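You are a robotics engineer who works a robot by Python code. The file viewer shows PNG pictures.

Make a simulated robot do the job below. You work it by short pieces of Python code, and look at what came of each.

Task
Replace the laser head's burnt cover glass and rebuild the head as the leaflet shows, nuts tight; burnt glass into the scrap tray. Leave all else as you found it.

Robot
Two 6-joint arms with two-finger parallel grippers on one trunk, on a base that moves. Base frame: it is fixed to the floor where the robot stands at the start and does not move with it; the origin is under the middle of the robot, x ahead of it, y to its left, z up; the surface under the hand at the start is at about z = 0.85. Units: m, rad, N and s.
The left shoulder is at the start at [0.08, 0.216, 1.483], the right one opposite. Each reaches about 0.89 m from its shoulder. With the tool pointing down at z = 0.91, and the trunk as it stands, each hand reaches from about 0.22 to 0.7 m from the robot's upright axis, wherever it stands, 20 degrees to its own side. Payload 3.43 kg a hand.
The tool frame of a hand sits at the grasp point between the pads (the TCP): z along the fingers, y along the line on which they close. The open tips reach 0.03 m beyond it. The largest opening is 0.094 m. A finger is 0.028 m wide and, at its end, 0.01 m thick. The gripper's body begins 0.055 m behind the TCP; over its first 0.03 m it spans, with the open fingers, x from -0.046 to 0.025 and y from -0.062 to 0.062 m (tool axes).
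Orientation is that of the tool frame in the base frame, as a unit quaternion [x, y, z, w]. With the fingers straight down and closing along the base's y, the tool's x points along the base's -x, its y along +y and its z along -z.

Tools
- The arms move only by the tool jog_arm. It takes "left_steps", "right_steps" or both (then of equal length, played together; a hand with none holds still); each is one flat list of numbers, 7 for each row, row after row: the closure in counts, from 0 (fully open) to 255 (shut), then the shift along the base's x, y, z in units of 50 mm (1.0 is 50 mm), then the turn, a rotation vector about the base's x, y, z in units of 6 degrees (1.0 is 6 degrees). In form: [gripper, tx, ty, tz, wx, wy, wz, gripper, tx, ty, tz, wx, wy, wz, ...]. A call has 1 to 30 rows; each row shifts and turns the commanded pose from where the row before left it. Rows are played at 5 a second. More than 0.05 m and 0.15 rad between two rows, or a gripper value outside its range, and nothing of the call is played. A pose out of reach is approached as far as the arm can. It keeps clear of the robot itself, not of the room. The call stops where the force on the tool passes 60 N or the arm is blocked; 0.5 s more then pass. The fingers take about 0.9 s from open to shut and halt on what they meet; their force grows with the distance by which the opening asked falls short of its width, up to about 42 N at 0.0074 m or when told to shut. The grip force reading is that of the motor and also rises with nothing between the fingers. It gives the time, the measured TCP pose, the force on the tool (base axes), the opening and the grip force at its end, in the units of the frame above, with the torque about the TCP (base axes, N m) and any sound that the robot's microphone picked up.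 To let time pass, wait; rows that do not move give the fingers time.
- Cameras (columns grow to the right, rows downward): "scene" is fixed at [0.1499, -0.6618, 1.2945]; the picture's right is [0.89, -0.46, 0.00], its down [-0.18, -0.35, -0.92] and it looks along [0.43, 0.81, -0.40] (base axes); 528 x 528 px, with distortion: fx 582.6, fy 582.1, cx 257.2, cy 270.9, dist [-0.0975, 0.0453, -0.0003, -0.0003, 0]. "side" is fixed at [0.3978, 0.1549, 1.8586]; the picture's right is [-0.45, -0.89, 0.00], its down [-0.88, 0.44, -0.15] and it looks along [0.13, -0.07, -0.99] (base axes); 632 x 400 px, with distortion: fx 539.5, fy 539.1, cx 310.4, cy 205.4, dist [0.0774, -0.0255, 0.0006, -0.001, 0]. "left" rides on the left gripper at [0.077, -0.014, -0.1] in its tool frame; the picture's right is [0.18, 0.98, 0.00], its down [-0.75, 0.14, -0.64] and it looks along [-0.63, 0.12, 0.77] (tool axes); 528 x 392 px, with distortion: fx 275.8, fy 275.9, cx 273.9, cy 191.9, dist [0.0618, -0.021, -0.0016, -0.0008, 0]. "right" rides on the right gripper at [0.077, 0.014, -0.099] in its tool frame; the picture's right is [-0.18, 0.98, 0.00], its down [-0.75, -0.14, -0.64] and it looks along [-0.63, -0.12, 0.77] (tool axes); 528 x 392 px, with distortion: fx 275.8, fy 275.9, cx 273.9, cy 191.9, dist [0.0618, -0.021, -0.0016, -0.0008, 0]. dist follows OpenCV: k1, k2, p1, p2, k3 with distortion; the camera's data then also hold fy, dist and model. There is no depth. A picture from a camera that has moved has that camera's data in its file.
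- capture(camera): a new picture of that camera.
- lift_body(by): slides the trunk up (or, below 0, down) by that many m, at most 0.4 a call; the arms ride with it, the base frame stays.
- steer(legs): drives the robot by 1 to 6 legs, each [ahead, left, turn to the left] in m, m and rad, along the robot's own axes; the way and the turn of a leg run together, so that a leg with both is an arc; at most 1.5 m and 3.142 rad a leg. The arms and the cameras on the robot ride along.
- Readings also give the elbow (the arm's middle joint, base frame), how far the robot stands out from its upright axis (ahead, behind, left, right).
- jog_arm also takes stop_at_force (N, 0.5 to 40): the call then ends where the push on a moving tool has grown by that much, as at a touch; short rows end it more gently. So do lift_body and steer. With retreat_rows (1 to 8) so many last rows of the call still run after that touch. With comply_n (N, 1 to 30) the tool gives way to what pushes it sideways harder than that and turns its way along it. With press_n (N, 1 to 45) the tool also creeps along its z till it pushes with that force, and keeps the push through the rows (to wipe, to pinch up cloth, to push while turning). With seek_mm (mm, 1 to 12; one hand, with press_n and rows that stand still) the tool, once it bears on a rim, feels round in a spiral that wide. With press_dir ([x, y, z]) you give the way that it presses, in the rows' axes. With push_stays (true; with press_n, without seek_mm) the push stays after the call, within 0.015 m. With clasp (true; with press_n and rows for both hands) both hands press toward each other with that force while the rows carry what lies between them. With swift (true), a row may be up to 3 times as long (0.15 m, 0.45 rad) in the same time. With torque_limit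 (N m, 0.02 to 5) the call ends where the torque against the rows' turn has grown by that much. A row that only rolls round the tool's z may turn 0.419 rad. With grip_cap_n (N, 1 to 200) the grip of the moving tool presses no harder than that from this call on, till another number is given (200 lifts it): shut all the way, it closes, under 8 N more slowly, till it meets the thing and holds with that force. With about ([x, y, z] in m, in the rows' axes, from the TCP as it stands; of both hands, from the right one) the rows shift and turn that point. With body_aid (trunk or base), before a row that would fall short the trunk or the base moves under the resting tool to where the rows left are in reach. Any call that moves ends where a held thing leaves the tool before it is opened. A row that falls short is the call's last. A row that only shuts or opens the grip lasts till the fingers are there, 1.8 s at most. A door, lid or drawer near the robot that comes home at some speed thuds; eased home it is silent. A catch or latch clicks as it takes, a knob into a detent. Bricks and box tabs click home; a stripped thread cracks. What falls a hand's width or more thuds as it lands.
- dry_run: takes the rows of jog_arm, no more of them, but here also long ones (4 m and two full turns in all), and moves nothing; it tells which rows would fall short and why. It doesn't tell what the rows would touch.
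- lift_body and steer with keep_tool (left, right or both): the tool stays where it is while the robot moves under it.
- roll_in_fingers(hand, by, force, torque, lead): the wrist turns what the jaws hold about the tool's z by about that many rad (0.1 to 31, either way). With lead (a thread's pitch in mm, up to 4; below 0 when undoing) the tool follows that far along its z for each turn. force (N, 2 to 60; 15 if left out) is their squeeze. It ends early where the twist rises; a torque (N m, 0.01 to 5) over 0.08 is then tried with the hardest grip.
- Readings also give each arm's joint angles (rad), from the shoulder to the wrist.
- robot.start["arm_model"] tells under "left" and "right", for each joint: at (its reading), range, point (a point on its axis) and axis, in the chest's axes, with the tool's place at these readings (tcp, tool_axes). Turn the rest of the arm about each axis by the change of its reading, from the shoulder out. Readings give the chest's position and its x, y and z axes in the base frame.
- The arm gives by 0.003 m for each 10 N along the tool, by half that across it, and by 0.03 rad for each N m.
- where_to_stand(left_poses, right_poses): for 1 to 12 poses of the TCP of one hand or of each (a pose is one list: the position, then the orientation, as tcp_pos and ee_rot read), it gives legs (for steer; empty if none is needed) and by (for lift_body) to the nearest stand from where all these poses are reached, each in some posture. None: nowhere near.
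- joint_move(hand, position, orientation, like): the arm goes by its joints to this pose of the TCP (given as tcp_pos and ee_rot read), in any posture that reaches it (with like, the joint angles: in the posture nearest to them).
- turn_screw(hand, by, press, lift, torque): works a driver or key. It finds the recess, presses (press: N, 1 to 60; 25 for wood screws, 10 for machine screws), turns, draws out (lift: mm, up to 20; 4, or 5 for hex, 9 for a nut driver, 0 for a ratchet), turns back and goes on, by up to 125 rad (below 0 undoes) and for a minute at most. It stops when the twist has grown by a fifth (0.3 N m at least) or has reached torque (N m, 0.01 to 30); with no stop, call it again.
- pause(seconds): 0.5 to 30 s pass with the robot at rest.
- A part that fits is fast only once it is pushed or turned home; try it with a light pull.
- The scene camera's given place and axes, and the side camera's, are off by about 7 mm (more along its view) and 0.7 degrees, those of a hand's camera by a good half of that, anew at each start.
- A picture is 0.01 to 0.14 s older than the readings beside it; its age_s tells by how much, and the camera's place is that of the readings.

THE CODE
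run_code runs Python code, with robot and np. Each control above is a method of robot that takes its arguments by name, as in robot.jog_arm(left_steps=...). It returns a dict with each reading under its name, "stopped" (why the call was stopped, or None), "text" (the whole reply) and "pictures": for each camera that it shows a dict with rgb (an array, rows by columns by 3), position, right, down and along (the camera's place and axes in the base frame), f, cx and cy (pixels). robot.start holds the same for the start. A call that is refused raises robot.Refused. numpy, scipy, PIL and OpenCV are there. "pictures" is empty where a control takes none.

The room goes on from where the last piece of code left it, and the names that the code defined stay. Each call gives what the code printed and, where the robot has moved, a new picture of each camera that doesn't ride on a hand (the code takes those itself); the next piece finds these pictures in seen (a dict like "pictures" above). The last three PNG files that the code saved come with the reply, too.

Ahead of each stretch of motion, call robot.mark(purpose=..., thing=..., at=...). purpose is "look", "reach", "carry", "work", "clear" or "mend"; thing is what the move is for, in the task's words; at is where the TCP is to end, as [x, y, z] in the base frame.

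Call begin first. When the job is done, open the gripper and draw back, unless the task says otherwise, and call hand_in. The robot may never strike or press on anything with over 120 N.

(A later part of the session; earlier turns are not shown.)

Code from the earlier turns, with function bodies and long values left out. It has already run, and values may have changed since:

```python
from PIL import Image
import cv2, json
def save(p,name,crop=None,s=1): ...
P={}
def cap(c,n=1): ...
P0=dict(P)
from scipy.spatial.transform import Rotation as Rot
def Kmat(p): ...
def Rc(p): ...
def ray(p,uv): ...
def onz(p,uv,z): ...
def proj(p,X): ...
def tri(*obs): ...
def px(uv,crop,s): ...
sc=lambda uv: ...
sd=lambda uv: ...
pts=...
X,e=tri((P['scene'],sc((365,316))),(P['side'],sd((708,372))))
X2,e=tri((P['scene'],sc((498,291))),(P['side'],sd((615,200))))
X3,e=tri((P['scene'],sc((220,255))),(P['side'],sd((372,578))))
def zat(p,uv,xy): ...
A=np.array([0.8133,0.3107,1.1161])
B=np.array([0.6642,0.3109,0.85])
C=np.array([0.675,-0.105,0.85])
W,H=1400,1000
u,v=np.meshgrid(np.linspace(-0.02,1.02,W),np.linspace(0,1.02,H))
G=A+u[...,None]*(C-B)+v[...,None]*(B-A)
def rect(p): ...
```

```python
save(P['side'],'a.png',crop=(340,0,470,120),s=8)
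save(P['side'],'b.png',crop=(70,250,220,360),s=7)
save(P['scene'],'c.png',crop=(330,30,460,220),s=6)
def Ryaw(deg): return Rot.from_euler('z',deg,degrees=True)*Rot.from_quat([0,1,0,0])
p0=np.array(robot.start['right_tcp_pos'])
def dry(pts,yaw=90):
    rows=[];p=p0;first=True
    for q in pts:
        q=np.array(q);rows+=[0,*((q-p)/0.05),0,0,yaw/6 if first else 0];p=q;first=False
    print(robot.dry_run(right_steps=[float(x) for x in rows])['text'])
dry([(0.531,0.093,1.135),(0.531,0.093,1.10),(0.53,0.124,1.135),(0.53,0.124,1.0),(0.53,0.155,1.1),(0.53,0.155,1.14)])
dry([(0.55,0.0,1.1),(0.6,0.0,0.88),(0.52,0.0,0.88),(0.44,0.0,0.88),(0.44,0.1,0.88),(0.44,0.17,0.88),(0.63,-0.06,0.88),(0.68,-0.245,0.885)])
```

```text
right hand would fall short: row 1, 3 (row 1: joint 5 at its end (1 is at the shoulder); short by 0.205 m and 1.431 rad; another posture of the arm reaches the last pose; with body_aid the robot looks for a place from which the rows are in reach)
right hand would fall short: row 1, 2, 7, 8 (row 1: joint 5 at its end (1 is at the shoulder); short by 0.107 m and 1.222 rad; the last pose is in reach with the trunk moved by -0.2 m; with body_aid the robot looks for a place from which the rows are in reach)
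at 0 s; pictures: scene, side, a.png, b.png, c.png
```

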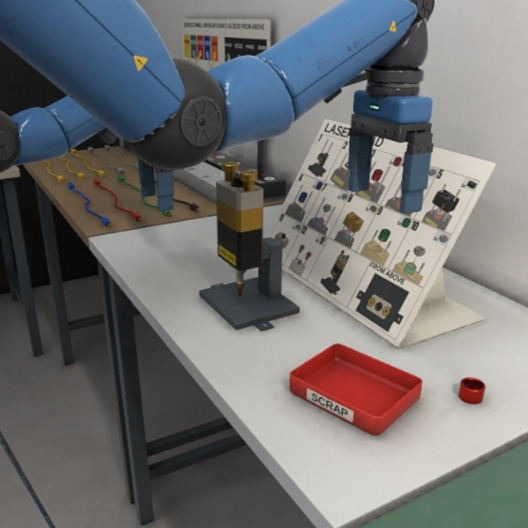

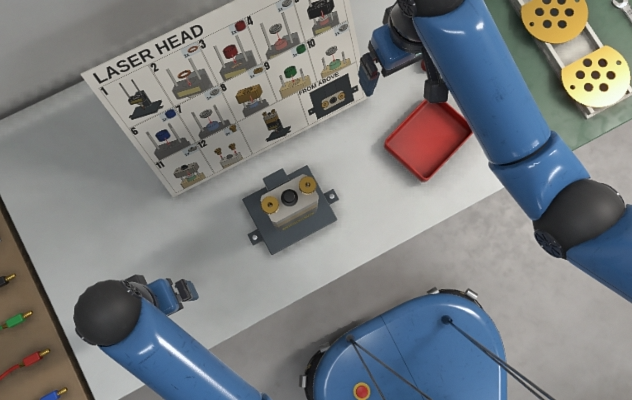

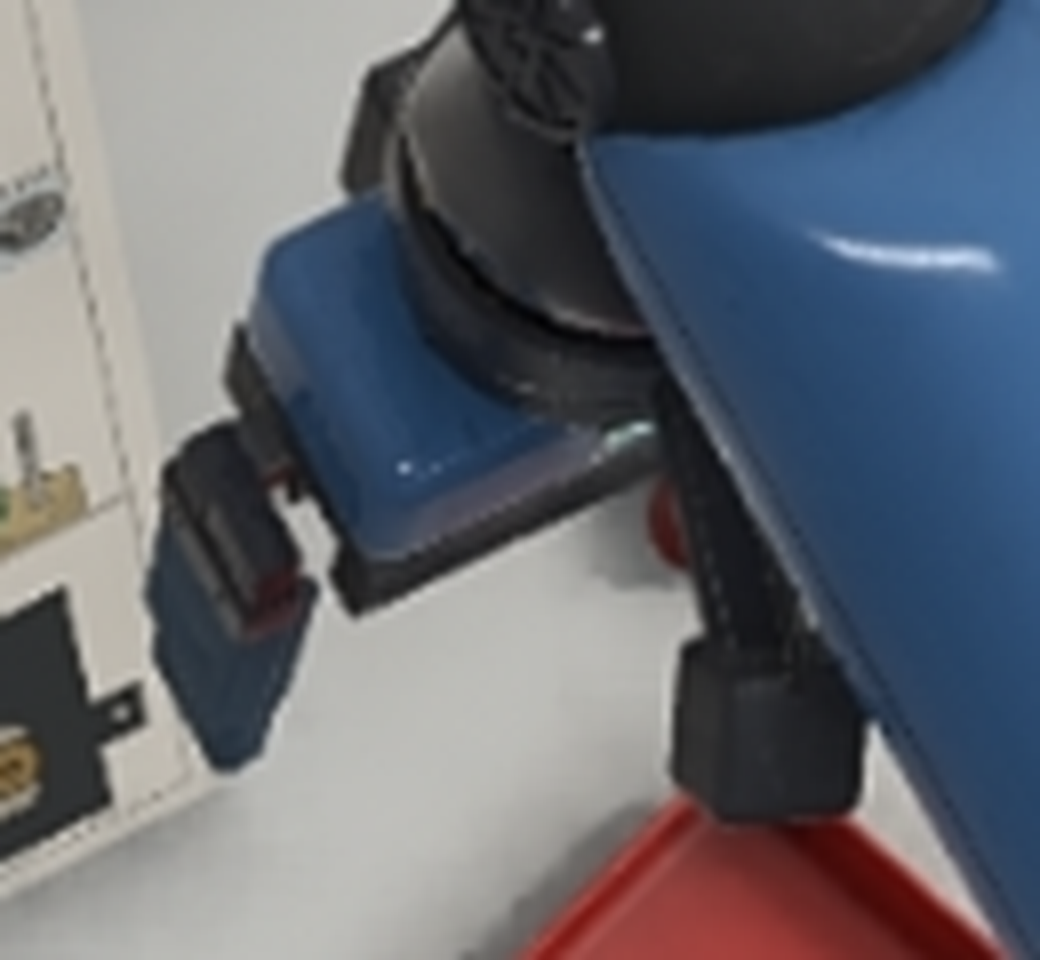

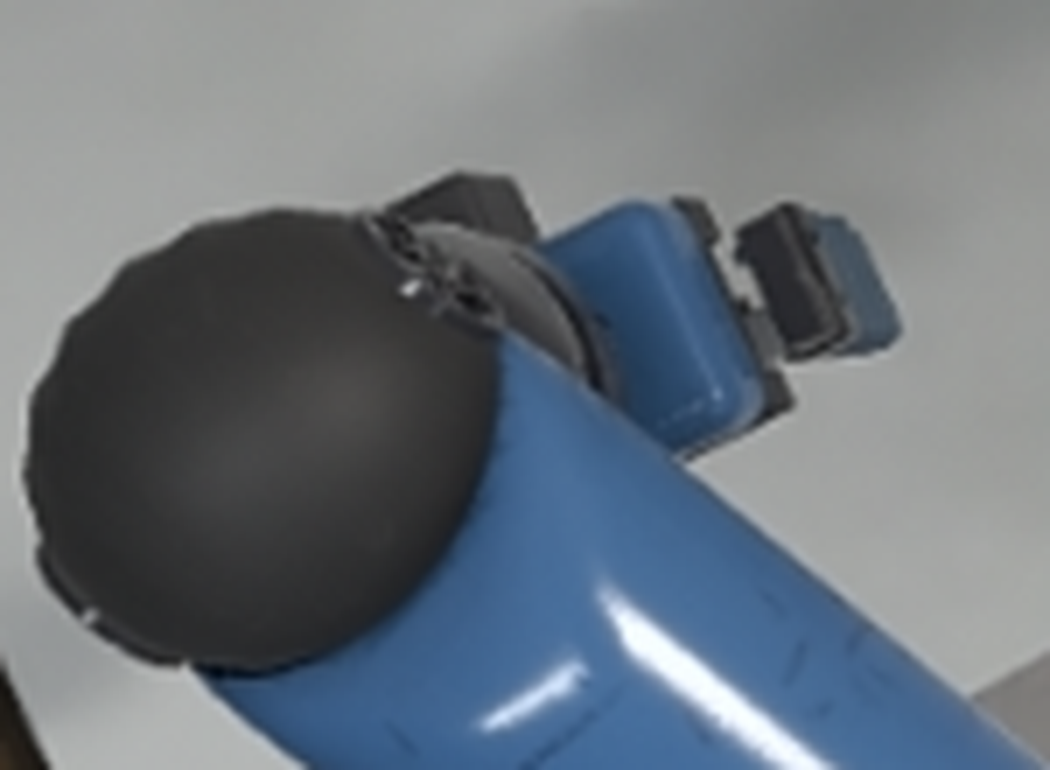

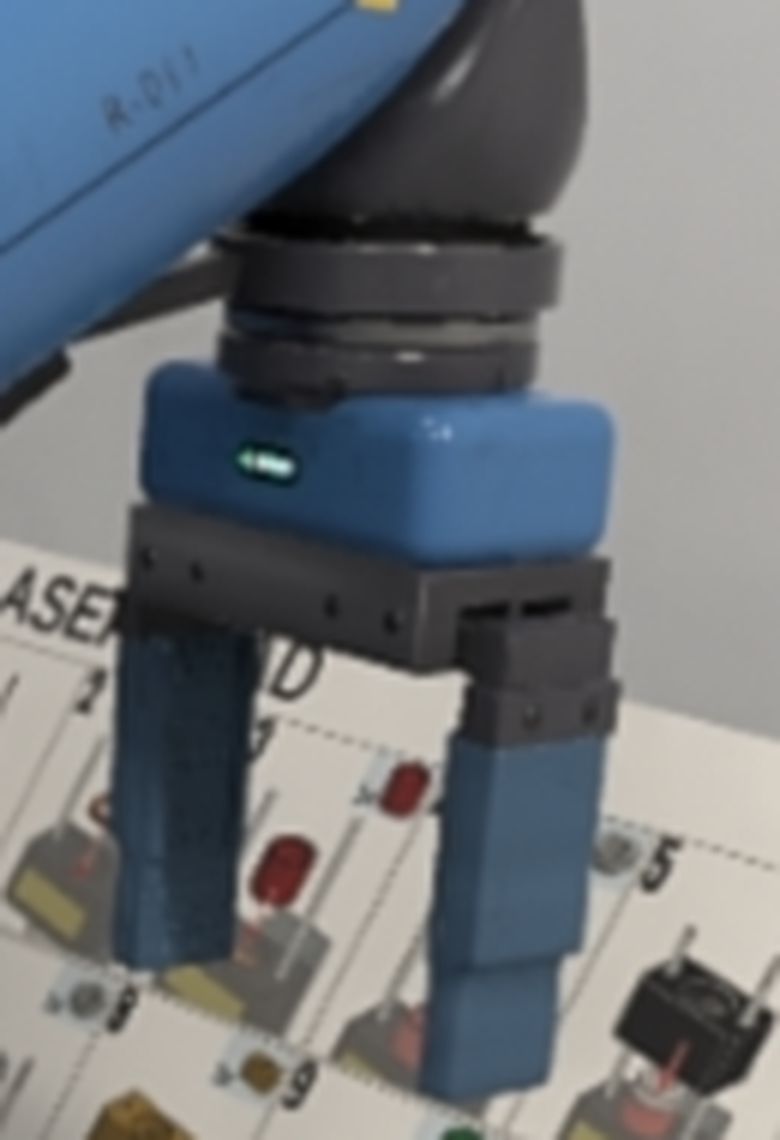

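```python
from scipy.interpolate import PchipInterpolator
print('connector top',tri((P['scene'],sc((347,192))),(P['side'],sd((470,370)))))
S={'r':robot.start,'g':0}
LOG=[]
def cnt(w): return float(np.clip(255*(1-w/0.094),0,255))
def pos(): return np.array(S['r']['right_tcp_pos'],float)
def rot(): return Rot.from_quat(S['r']['right_ee_rot'])
def yawtilt():
    R=rot().as_matrix(); return np.degrees(np.arctan2(-R[1,0],-R[0,0])),np.degrees(R[:2,2])
def rep(r,full=False):
    S['r']=r;LOG.append({k:v for k,v in r.items() if k!='pictures'})
    y,t=yawtilt()
    print('t',r['time_s'],'pos',r['right_tcp_pos'],'yaw %.2f'%y,'tilt',t.round(2),'F',r['right_contact_force'],'T',r['right_wrist_torque'],'w',r['right_width'],'gf',r['right_grip_force'],'stopped',r['stopped'])
    known=('time_s','left_','right_','trunk travel','robot x','stands out','chest')
    for l in r['text'].splitlines():
        if full or not l.startswith(known) or 'mean' in l: print('   ',l)
    return r
def path(pts,blend=0.03):
    # polyline with rounded corners, densely sampled
    pts=[np.array(p,float) for p in pts];out=[pts[0]]
    bl=blend if hasattr(blend,'__len__') else [blend]*(len(pts)-2)
    for i in range(1,len(pts)-1):
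        a,b,c=pts[i-1:i+2];la=np.linalg.norm(b-a);lc=np.linalg.norm(c-b)
        s=b+(a-b)/la*min(bl[i-1],la*0.5);e=b+(c-b)/lc*min(bl[i-1],lc*0.5)
        for t in np.linspace(0,1,12): out.append((1-t)**2*s+2*t*(1-t)*b+t*t*e)
    out.append(pts[-1]);return np.array(out)
def mkrows(pts,yaw=None,g=None,step=0.03,blend=0.03,n=None,gspan=(0,1),yspan=(0,1),p0=None):
    p0=pos() if p0 is None else p0
    D=path([p0]+list(pts),blend);s=np.r_[0,np.cumsum(np.linalg.norm(np.diff(D,axis=0),axis=1))];L=s[-1]
    rv=np.zeros(3) if yaw is None else (Ryaw(yaw)*rot().inv()).as_rotvec()
    if n is None: n=int(min(30,max(2,np.ceil(L/step*1.35),np.ceil(np.linalg.norm(rv)/0.14*1.35/(yspan[1]-yspan[0])))))
    t=(np.arange(n)+0.5)/n;v=np.minimum(1,np.minimum(t,1-t)/0.25);u=np.r_[0,np.cumsum(v)]/v.sum()
    Q=np.stack([np.interp(u*L,s,D[:,k]) for k in range(3)],1)
    uy=np.clip((u-yspan[0])/(yspan[1]-yspan[0]),0,1);ug=np.clip((u-gspan[0])/(gspan[1]-gspan[0]),0,1)
    g0=S['g'];g1=g0 if g is None else g
    return [[g0+(g1-g0)*ug[i+1],*((Q[i+1]-Q[i])/0.05),*(rv*(uy[i+1]-uy[i])/np.radians(6))] for i in range(n)]
def play(rows,full=False,**kw):
    r=robot.jog_arm(right_steps=[float(x) for row in rows for x in row],**kw);S['g']=rows[-1][0];return rep(r,full)
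def go(pts,yaw=None,g=None,step=0.03,blend=0.03,n=None,gspan=(0,1),yspan=(0,1),still=0,check=True,**kw):
    rows=mkrows(pts,yaw,g,step,blend,n,gspan,yspan);rows+=[[rows[-1][0],0,0,0,0,0,0]]*still
    if check:
        t=robot.dry_run(right_steps=[float(x) for row in rows for x in row])['text']
        if 'would fall short' in t: print(t); raise RuntimeError('short')
    return play(rows,**kw)
V={}
def snap(name,cams=('right','scene','side'),n=4):
    d={c:cap(c,n) for c in cams};d['pos']=pos();d['rot']=rot();d['w']=S['r']['right_width'];V[name]=d;return d
V['A']=dict(P0,pos=pos(),rot=rot(),w=0.0938)
robot.mark(purpose='reach',thing='right nut of the laser head',at=[0.531,0.093,1.135])
rep(robot.steer(legs=[[0,-0.06,0]],keep_tool='left'),True)
snap('B')
save(V['B']['right'],'a.png',s=2)
```

```text
connector top (array([0.5291, 0.1251, 1.0818]), [np.float64(0.0007066169650550208), np.float64(0.0007066169650551636)])
t 2.4 pos [0.6288, -0.1676, 1.1147] yaw -0.00 tilt [0. 0.] F [-0.2, -0.6, 1.5] T [0.0, 0.01, -0.02] w 0.0938 gf 0.1 stopped None
    time_s: 2.4
    left_tcp_pos: [0.4806, 0.3746, 0.9998]
    left_ee_rot: [0.0, 1.0, -0.001, 0.0]
    left_contact_force: [-0.4, -0.4, 0.4]
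    left_wrist_torque: [-0.02, -0.01, -0.03]
    left_width: 0.094
    left_grip_force: 0.1
    left_joint angles: [0.503, 0.297, 0.0, 1.571, 0.0, -1.868, -0.503]
    left_elbow: [0.2046, 0.2253, 1.1456]
    right_tcp_pos: [0.6288, -0.1676, 1.1147]
    right_ee_rot: [0.0, 1.0, 0.0, 0.0]
    right_contact_force: [-0.2, -0.6, 1.5]
    right_wrist_torque: [0.0, 0.01, -0.02]
    right_width: 0.0938
    right_grip_force: 0.1
    right_joint angles: [-0.194, 0.672, 0.0, 1.328, 0.0, -2.0, 0.194]
    right_elbow: [0.3325, -0.2269, 1.2227]
    trunk travel left (down, up): [-0.814, 0.026]
    robot x, y, heading: [0.0018, -0.0616, 0.007]
    stands out: [0.675, 0.332, 0.497, 0.344]
    chest position: [0.0006, -0.0609, 1.4824]
    chest axes: [[1.0, -0.0001, -0.0003], [0.0001, 1.0, 0.0006], [0.0003, -0.0006, 1.0]]
at 2 s; pictures: scene, side, a.png
```

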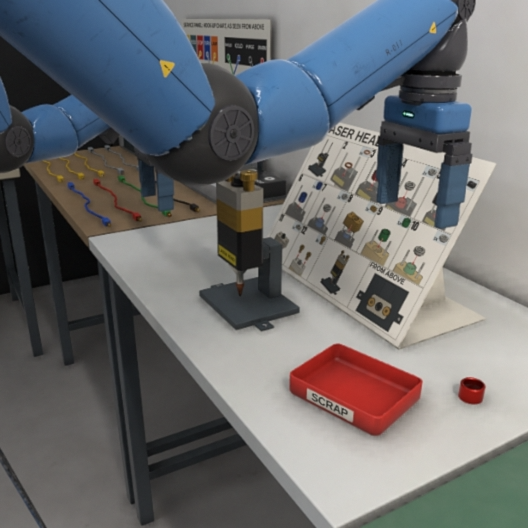

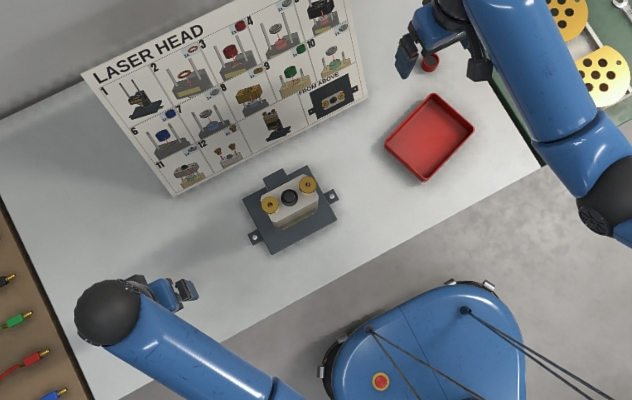

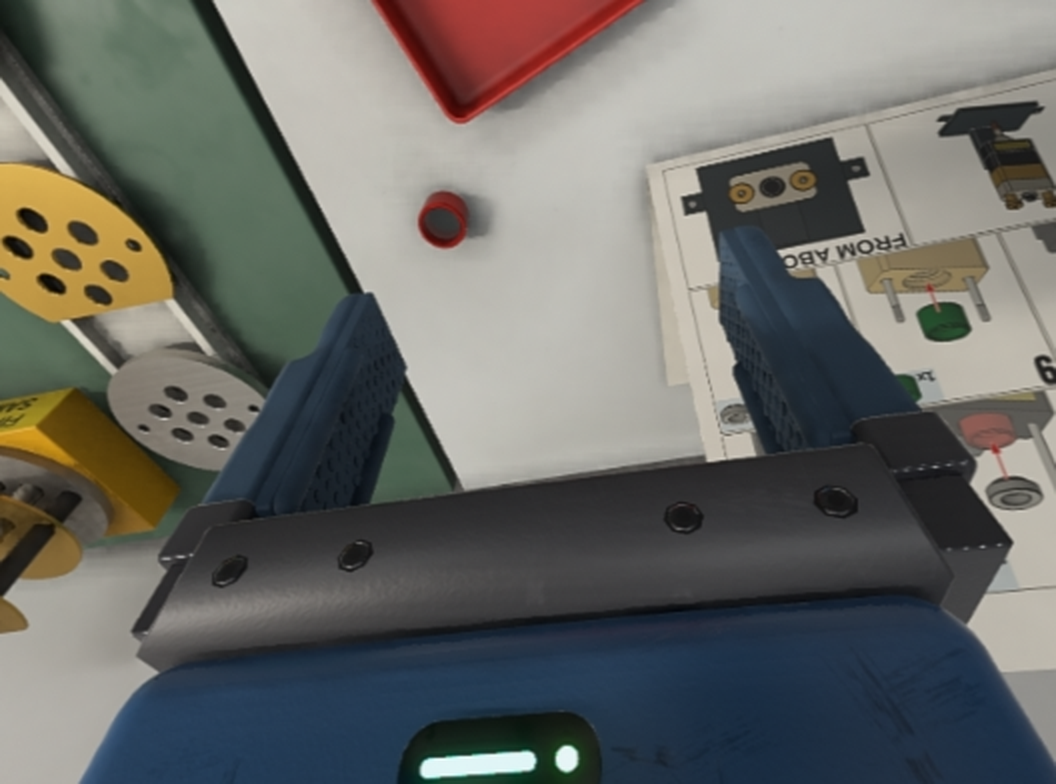

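```python
go([(0.63,-0.06,1.125),(0.578,0.04,1.132)],yaw=68,g=cnt(0.06),blend=0.06)
snap('C')
go([(0.531,0.093,1.132)],yaw=91.8,g=cnt(0.046))
snap('D')
save(V['C']['right'],'a.png',s=2);save(V['D']['right'],'b.png',s=2);save(V['D']['scene'],'c.png',crop=(180,80,320,280),s=6)
```

```text
t 5.4 pos [0.5778, 0.0394, 1.1343] yaw 68.24 tilt [-0.03  0.25] F [0.8, 0.5, 0.2] T [-0.02, 0.02, -0.02] w 0.0589 gf 0.0 stopped None
    right joints allow a turn about the tool's z of: [3.491, -2.269]
t 6.6 pos [0.5316, 0.093, 1.1305] yaw 91.46 tilt [ 0.17 -0.32] F [-0.4, -0.4, -0.2] T [0.0, 0.0, 0.0] w 0.0465 gf 0.0 stopped None
    right joints allow a turn about the tool's z of: [3.84, -2.094]
at 7 s; pictures: scene, side, a.png, b.png, c.png
```

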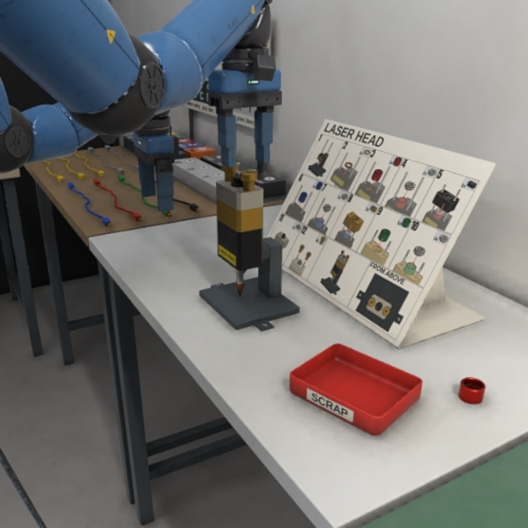

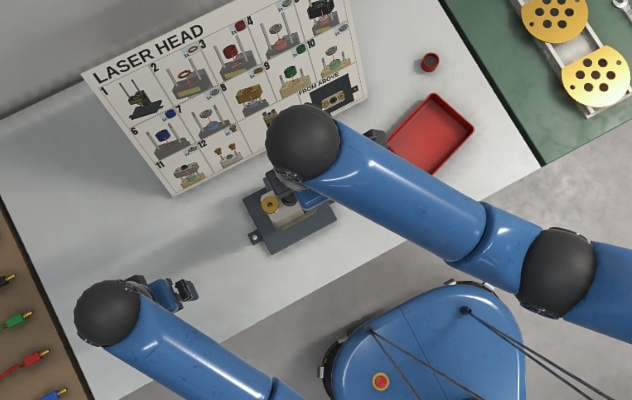

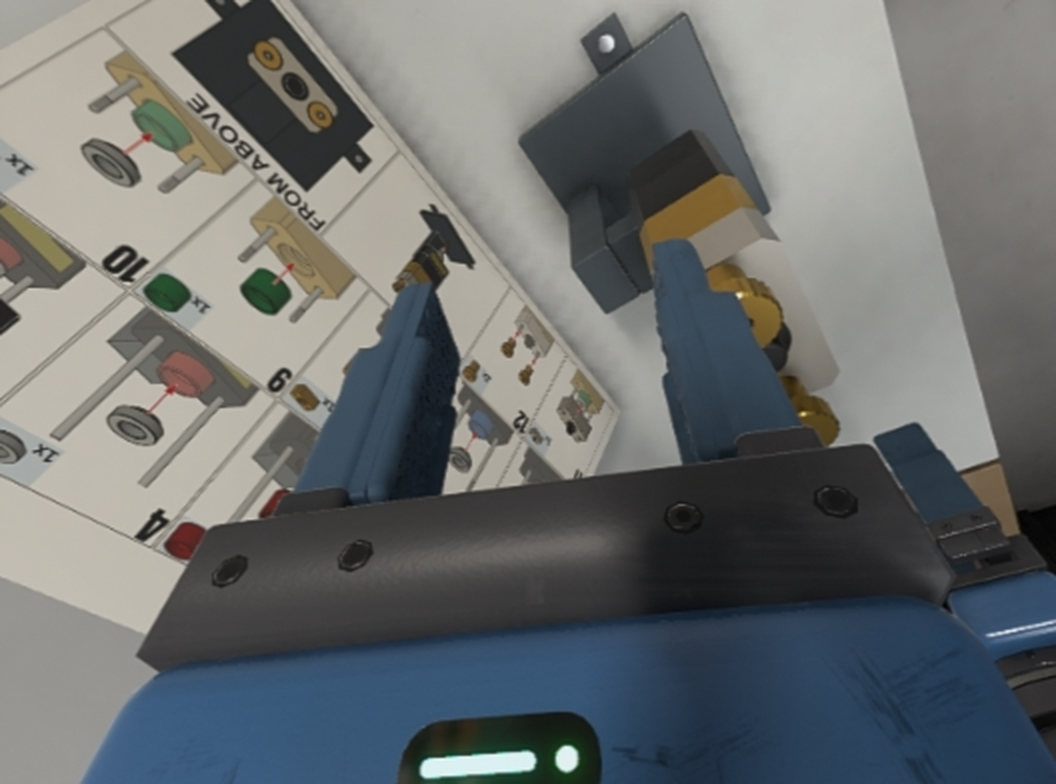

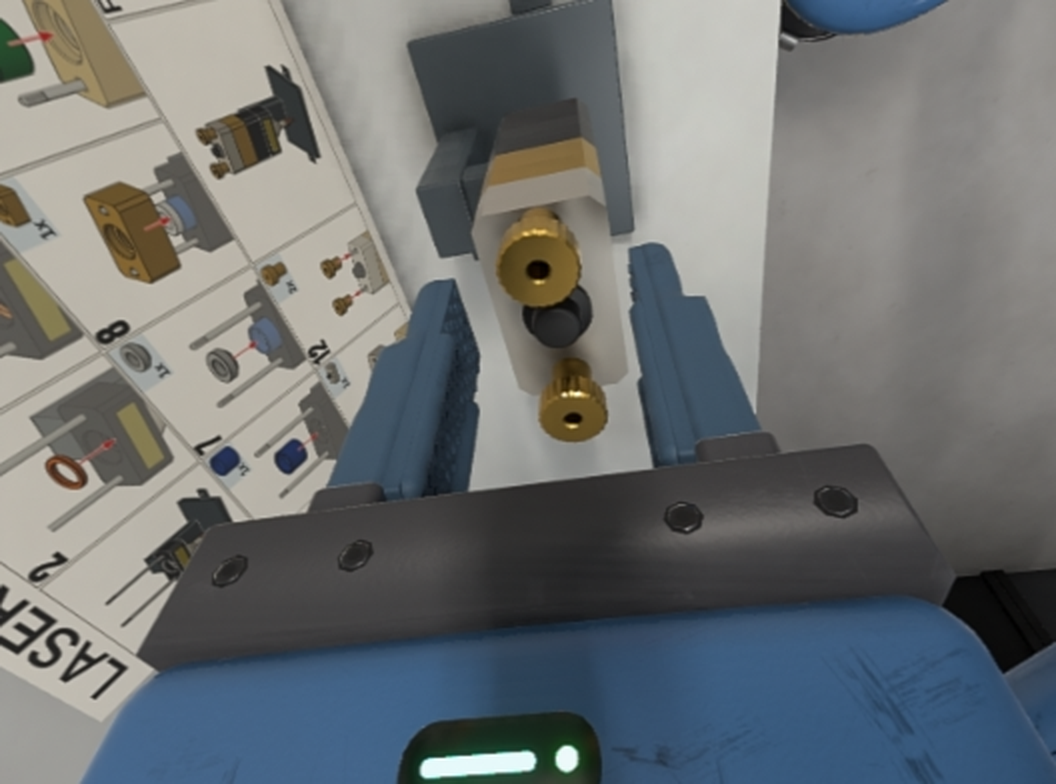

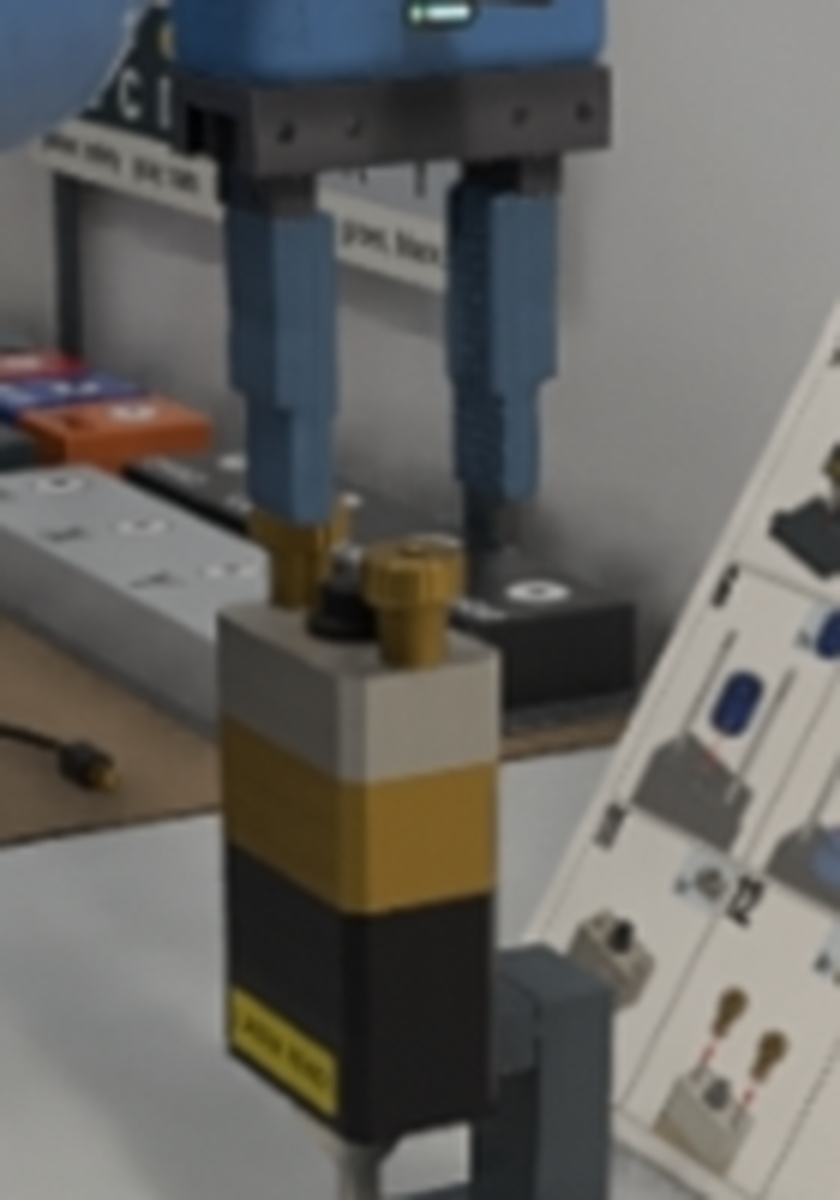

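```python
r=robot.capture(camera='right');print(r['text'])
def montage(items,name,half=10,s=12,cols=5):
    tiles=[]
    for lab,p,uv in items:
        M=np.array([[1/s,0,uv[0]-half+0.5/s],[0,1/s,uv[1]-half+0.5/s]])
        t=cv2.warpAffine(p['rgb'],M,(2*half*s,2*half*s),flags=cv2.INTER_CUBIC|cv2.WARP_INVERSE_MAP).astype(float)
        lo,hi=np.percentile(t,[0.5,99.5]);t=np.clip((t-lo)/(hi-lo+1e-6)*255,0,255).astype(np.uint8).copy()
        c=half*s
        cv2.drawMarker(t,(c,c),(255,0,255),cv2.MARKER_CROSS,14,1);cv2.putText(t,lab,(3,14),0,0.5,(0,255,0),1)
        t[-1]=255;t[:,-1]=255;tiles.append(t)
    while len(tiles)%cols: tiles.append(tiles[0]*0)
    Image.fromarray(np.vstack([np.hstack(tiles[i:i+cols]) for i in range(0,len(tiles),cols)])).save(name)
h=lambda uv:px(uv,(0,0),2)
OBS=[ # (point, view, cam, uv)
('nutR','A','scene',sc((413,190))),('nutR','A','side',sd((622,276))),('nutR','D','right',h((539,269))),
('nutL','A','scene',sc((300,143))),('nutL','A','side',sd((321,436))),('nutL','D','right',h((573.5,417.5))),
('pFR','A','scene',sc((716,1005))),('pFR','A','side',sd((617,120))),('pFR','C','right',h((519,143))),('pFR','D','right',h((407,44))),
('pNR','A','scene',sc((338,1108))),('pNR','A','side',sd((858,550))),('pNR','C','right',h((688,17))),
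('bolt','A','scene',sc((508,1108))),('bolt','A','side',sd((816,371))),('bolt','C','right',h((606,44))),
('pNL','A','scene',sc((117,908))),('pNL','A','side',sd((335,839))),('pNL','C','right',h((771,210))),('pNL','D','right',h((634,232))),
('postFR','A','scene',sc((612,625))),('postFR','A','side',sd((421,146))),('postFR','C','right',h((571,265))),('postFR','D','right',h((416,189))),
('postFL','A','side',sd((262,230))),('postFL','C','right',h((606,314))),('postFL','D','right',h((439,258))),
('capNR','A','scene',sc((365,316))),('capNR','A','side',sd((709,373))),('capNR','C','right',h((768,237))),('capNR','D','right',h((593,196))),
('capFR','A','scene',sc((498,291))),('capFR','D','right',h((481,217))),
]
montage([(f'{i} {o[0]} {o[1]}',V[o[1]][o[2]],o[3]) for i,o in enumerate(OBS)],'a.png',half=8,s=12,cols=7)
sA=lambda uv:px(uv,(330,30),6); sD=lambda uv:px(uv,(180,80),6)
TOBS=[(0,'D','right',h((229,571))),(1,'D','right',h((355,555))),(2,'D','right',h((683,517))),(3,'D','right',h((836,501))),
(3,'A','scene',sA((149,557))),(2,'A','scene',sA((195,571))),(1,'A','scene',sA((331,606))),(0,'A','scene',sA((392,622))),
(3,'D','scene',sD((286,131))),(2,'D','scene',sD((353,126))),(1,'D','scene',sD((520,115))),(0,'D','scene',sD((585,111)))]
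montage([(f'{i} {o[0]} {o[1]}',V[o[1]][o[2]],o[3]) for i,o in enumerate(TOBS)],'b.png',half=12,s=10,cols=4)
for k in 'ABCD':
    v=V[k];R=v['rot'].as_matrix();print(R.T@(v['right']['position']-v['pos']),(Rc(v['right'])@R).ravel())
save(V['D']['right'],'c.png',crop=(190,85,370,235),s=7)
```

```text
taken
[ 0.077   0.0145 -0.0997] [-0.1827  0.9832  0.0009 -0.7543 -0.1396 -0.6415 -0.6305 -0.1179  0.7672]
[ 0.0769  0.0126 -0.1004] [-0.1832  0.9831  0.0007 -0.7541 -0.1401 -0.6416 -0.6307 -0.1181  0.767 ]
[ 0.0772  0.0148 -0.0975] [-0.185   0.9827  0.0008 -0.7529 -0.1412 -0.6428 -0.6316 -0.1195  0.766 ]
[ 0.0777  0.0146 -0.0993] [-0.185   0.9827  0.001  -0.7533 -0.1412 -0.6423 -0.6311 -0.1196  0.7664]
at 7 s; pictures: a.png, b.png, c.png
```

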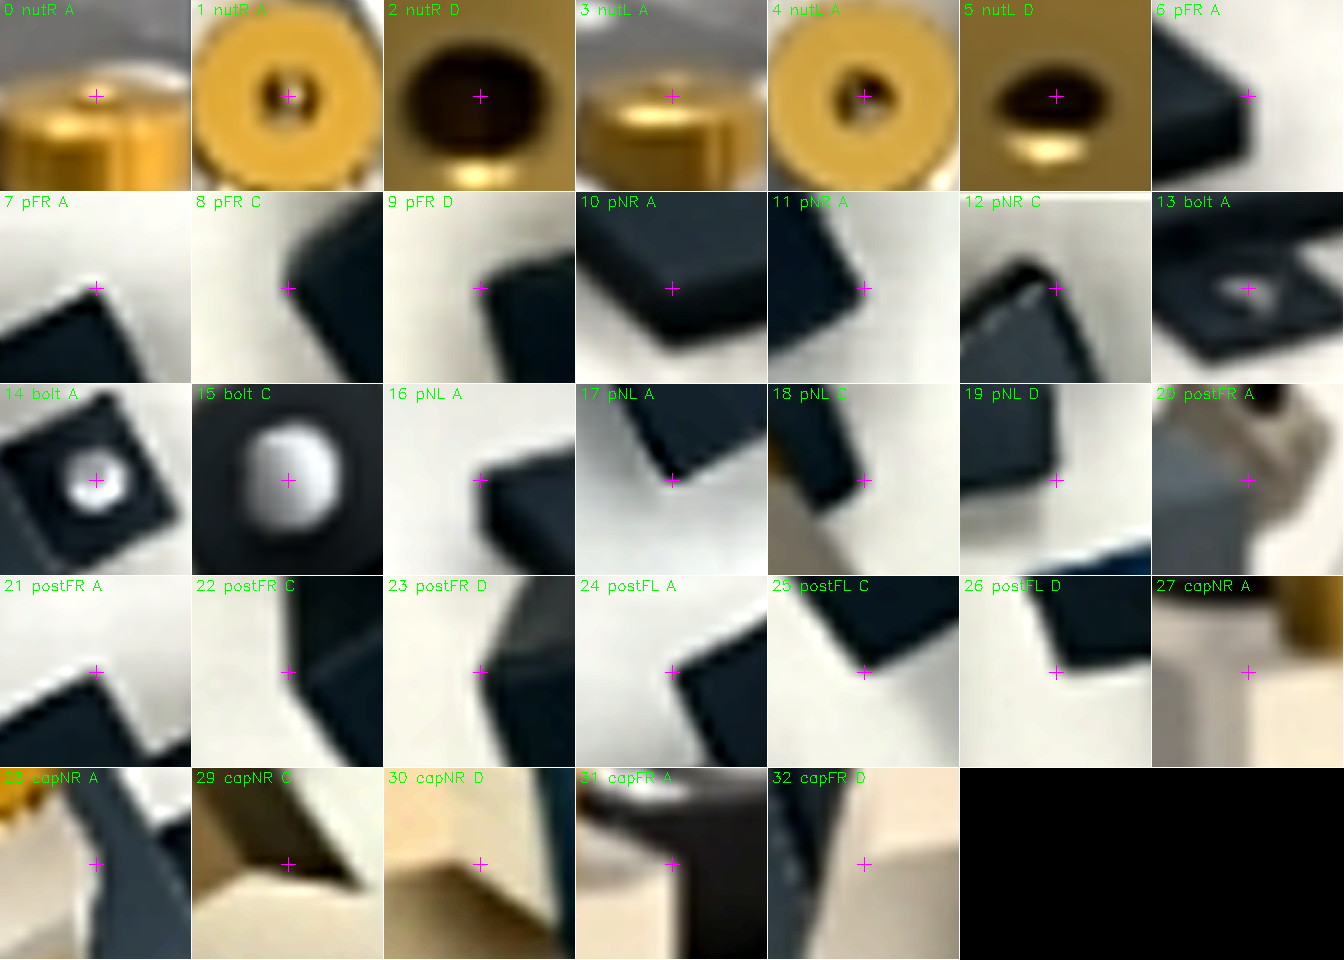

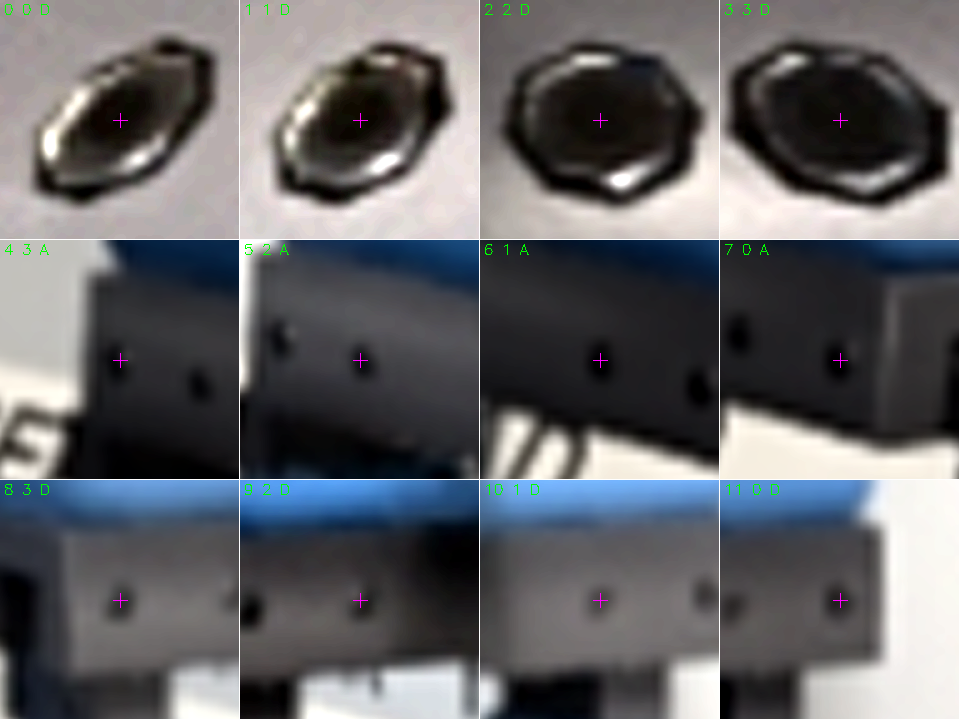

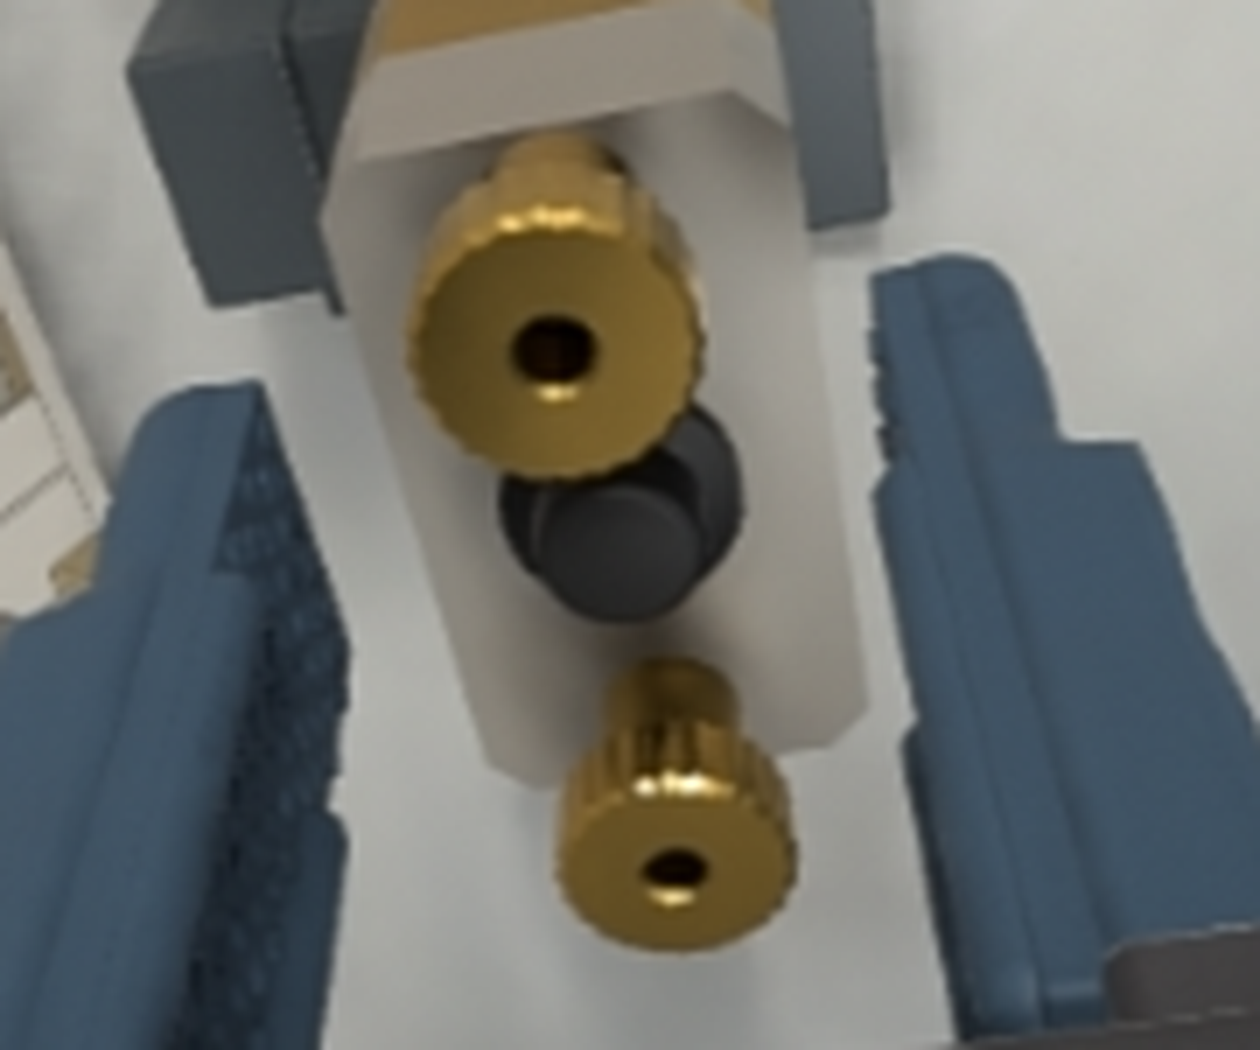

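```python
from scipy.optimize import least_squares
tC=np.array([0.0772,0.0144,-0.0995])
RC=Rot.from_matrix([Rc(V[k]['right'])@V[k]['rot'].as_matrix() for k in 'AB']).mean().as_matrix()
def toolpose(p):
    R=Rc(p).T@RC; return np.array(p['position'])-R@tC,R
for k in 'ABCD':
    t,R=toolpose(V[k]['right']);print(k,t,np.degrees(np.arctan2(-R[1,0],-R[0,0])),np.degrees(R[:2,2]))
def fix(i,d,L=OBS): o=L[i];L[i]=o[:3]+((o[3][0]+d[0],o[3][1]+d[1]),)
if 'fixed' not in S:
    for i,d in {2:(-0.35,0.9),5:(-0.3,1.2),12:(-0.9,-0.7),18:(0,0.5),19:(0,-0.4),22:(0,0.8),25:(0,0.3),26:(0.3,0),27:(0,-0.4),29:(-3.4,0.5),30:(-2.1,0),31:(0.3,-0.3),32:(-0.5,0),11:(0.2,0.5)}.items(): fix(i,d)
    for i,d in {0:(0.4,0),1:(0.2,0.3),2:(0.2,0.3),3:(0,0.3),4:(-0.3,0),5:(0.2,0),7:(-0.2,0),8:(0,0.3),9:(0,0.2),10:(0,0.1),11:(-0.3,0)}.items(): fix(i,d,TOBS)
    S['fixed']=1
# leaflet matches
A=np.array([0.8133,0.3107,1.1161]);B=np.array([0.6642,0.3109,0.85]);C=np.array([0.675,-0.105,0.85])
W,H=880,640
u,v=np.meshgrid(np.linspace(-0.02,1.02,W),np.linspace(0,1.02,H))
G=A+u[...,None]*(C-B)+v[...,None]*(B-A)
def rect(p):
    X=G.reshape(-1,3);m=proj(p,X).reshape(H,W,2).astype(np.float32)
    c=(X-p['position'])@Rc(p).T; bad=(np.hypot(c[:,0],c[:,1])>1.3*c[:,2]).reshape(H,W);m[bad]=-10
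    return cv2.remap(p['rgb'],m[...,0],m[...,1],cv2.INTER_CUBIC)
views=[('B','side'),('D','scene'),('A','right'),('B','right'),('C','right'),('D','right')]
RR=[rect(V[a][b]) for a,b in views]
save(np.vstack([np.hstack(RR[:2]),np.hstack(RR[2:4]),np.hstack(RR[4:])]),'a.png',s=0.85)
```

```text
A [ 0.6288 -0.1088  1.1152] 0.014311960277565627 [-0.0072 -0.0033]
B [ 0.6291 -0.1694  1.1156] -0.014312370298493728 [0.0072 0.0033]
C [0.5777 0.0396 1.1324] 68.11966751936953 [0.0153 0.3358]
D [0.5316 0.0926 1.1304] 91.33952977072747 [ 0.1828 -0.2659]
at 7 s; pictures: a.png
```

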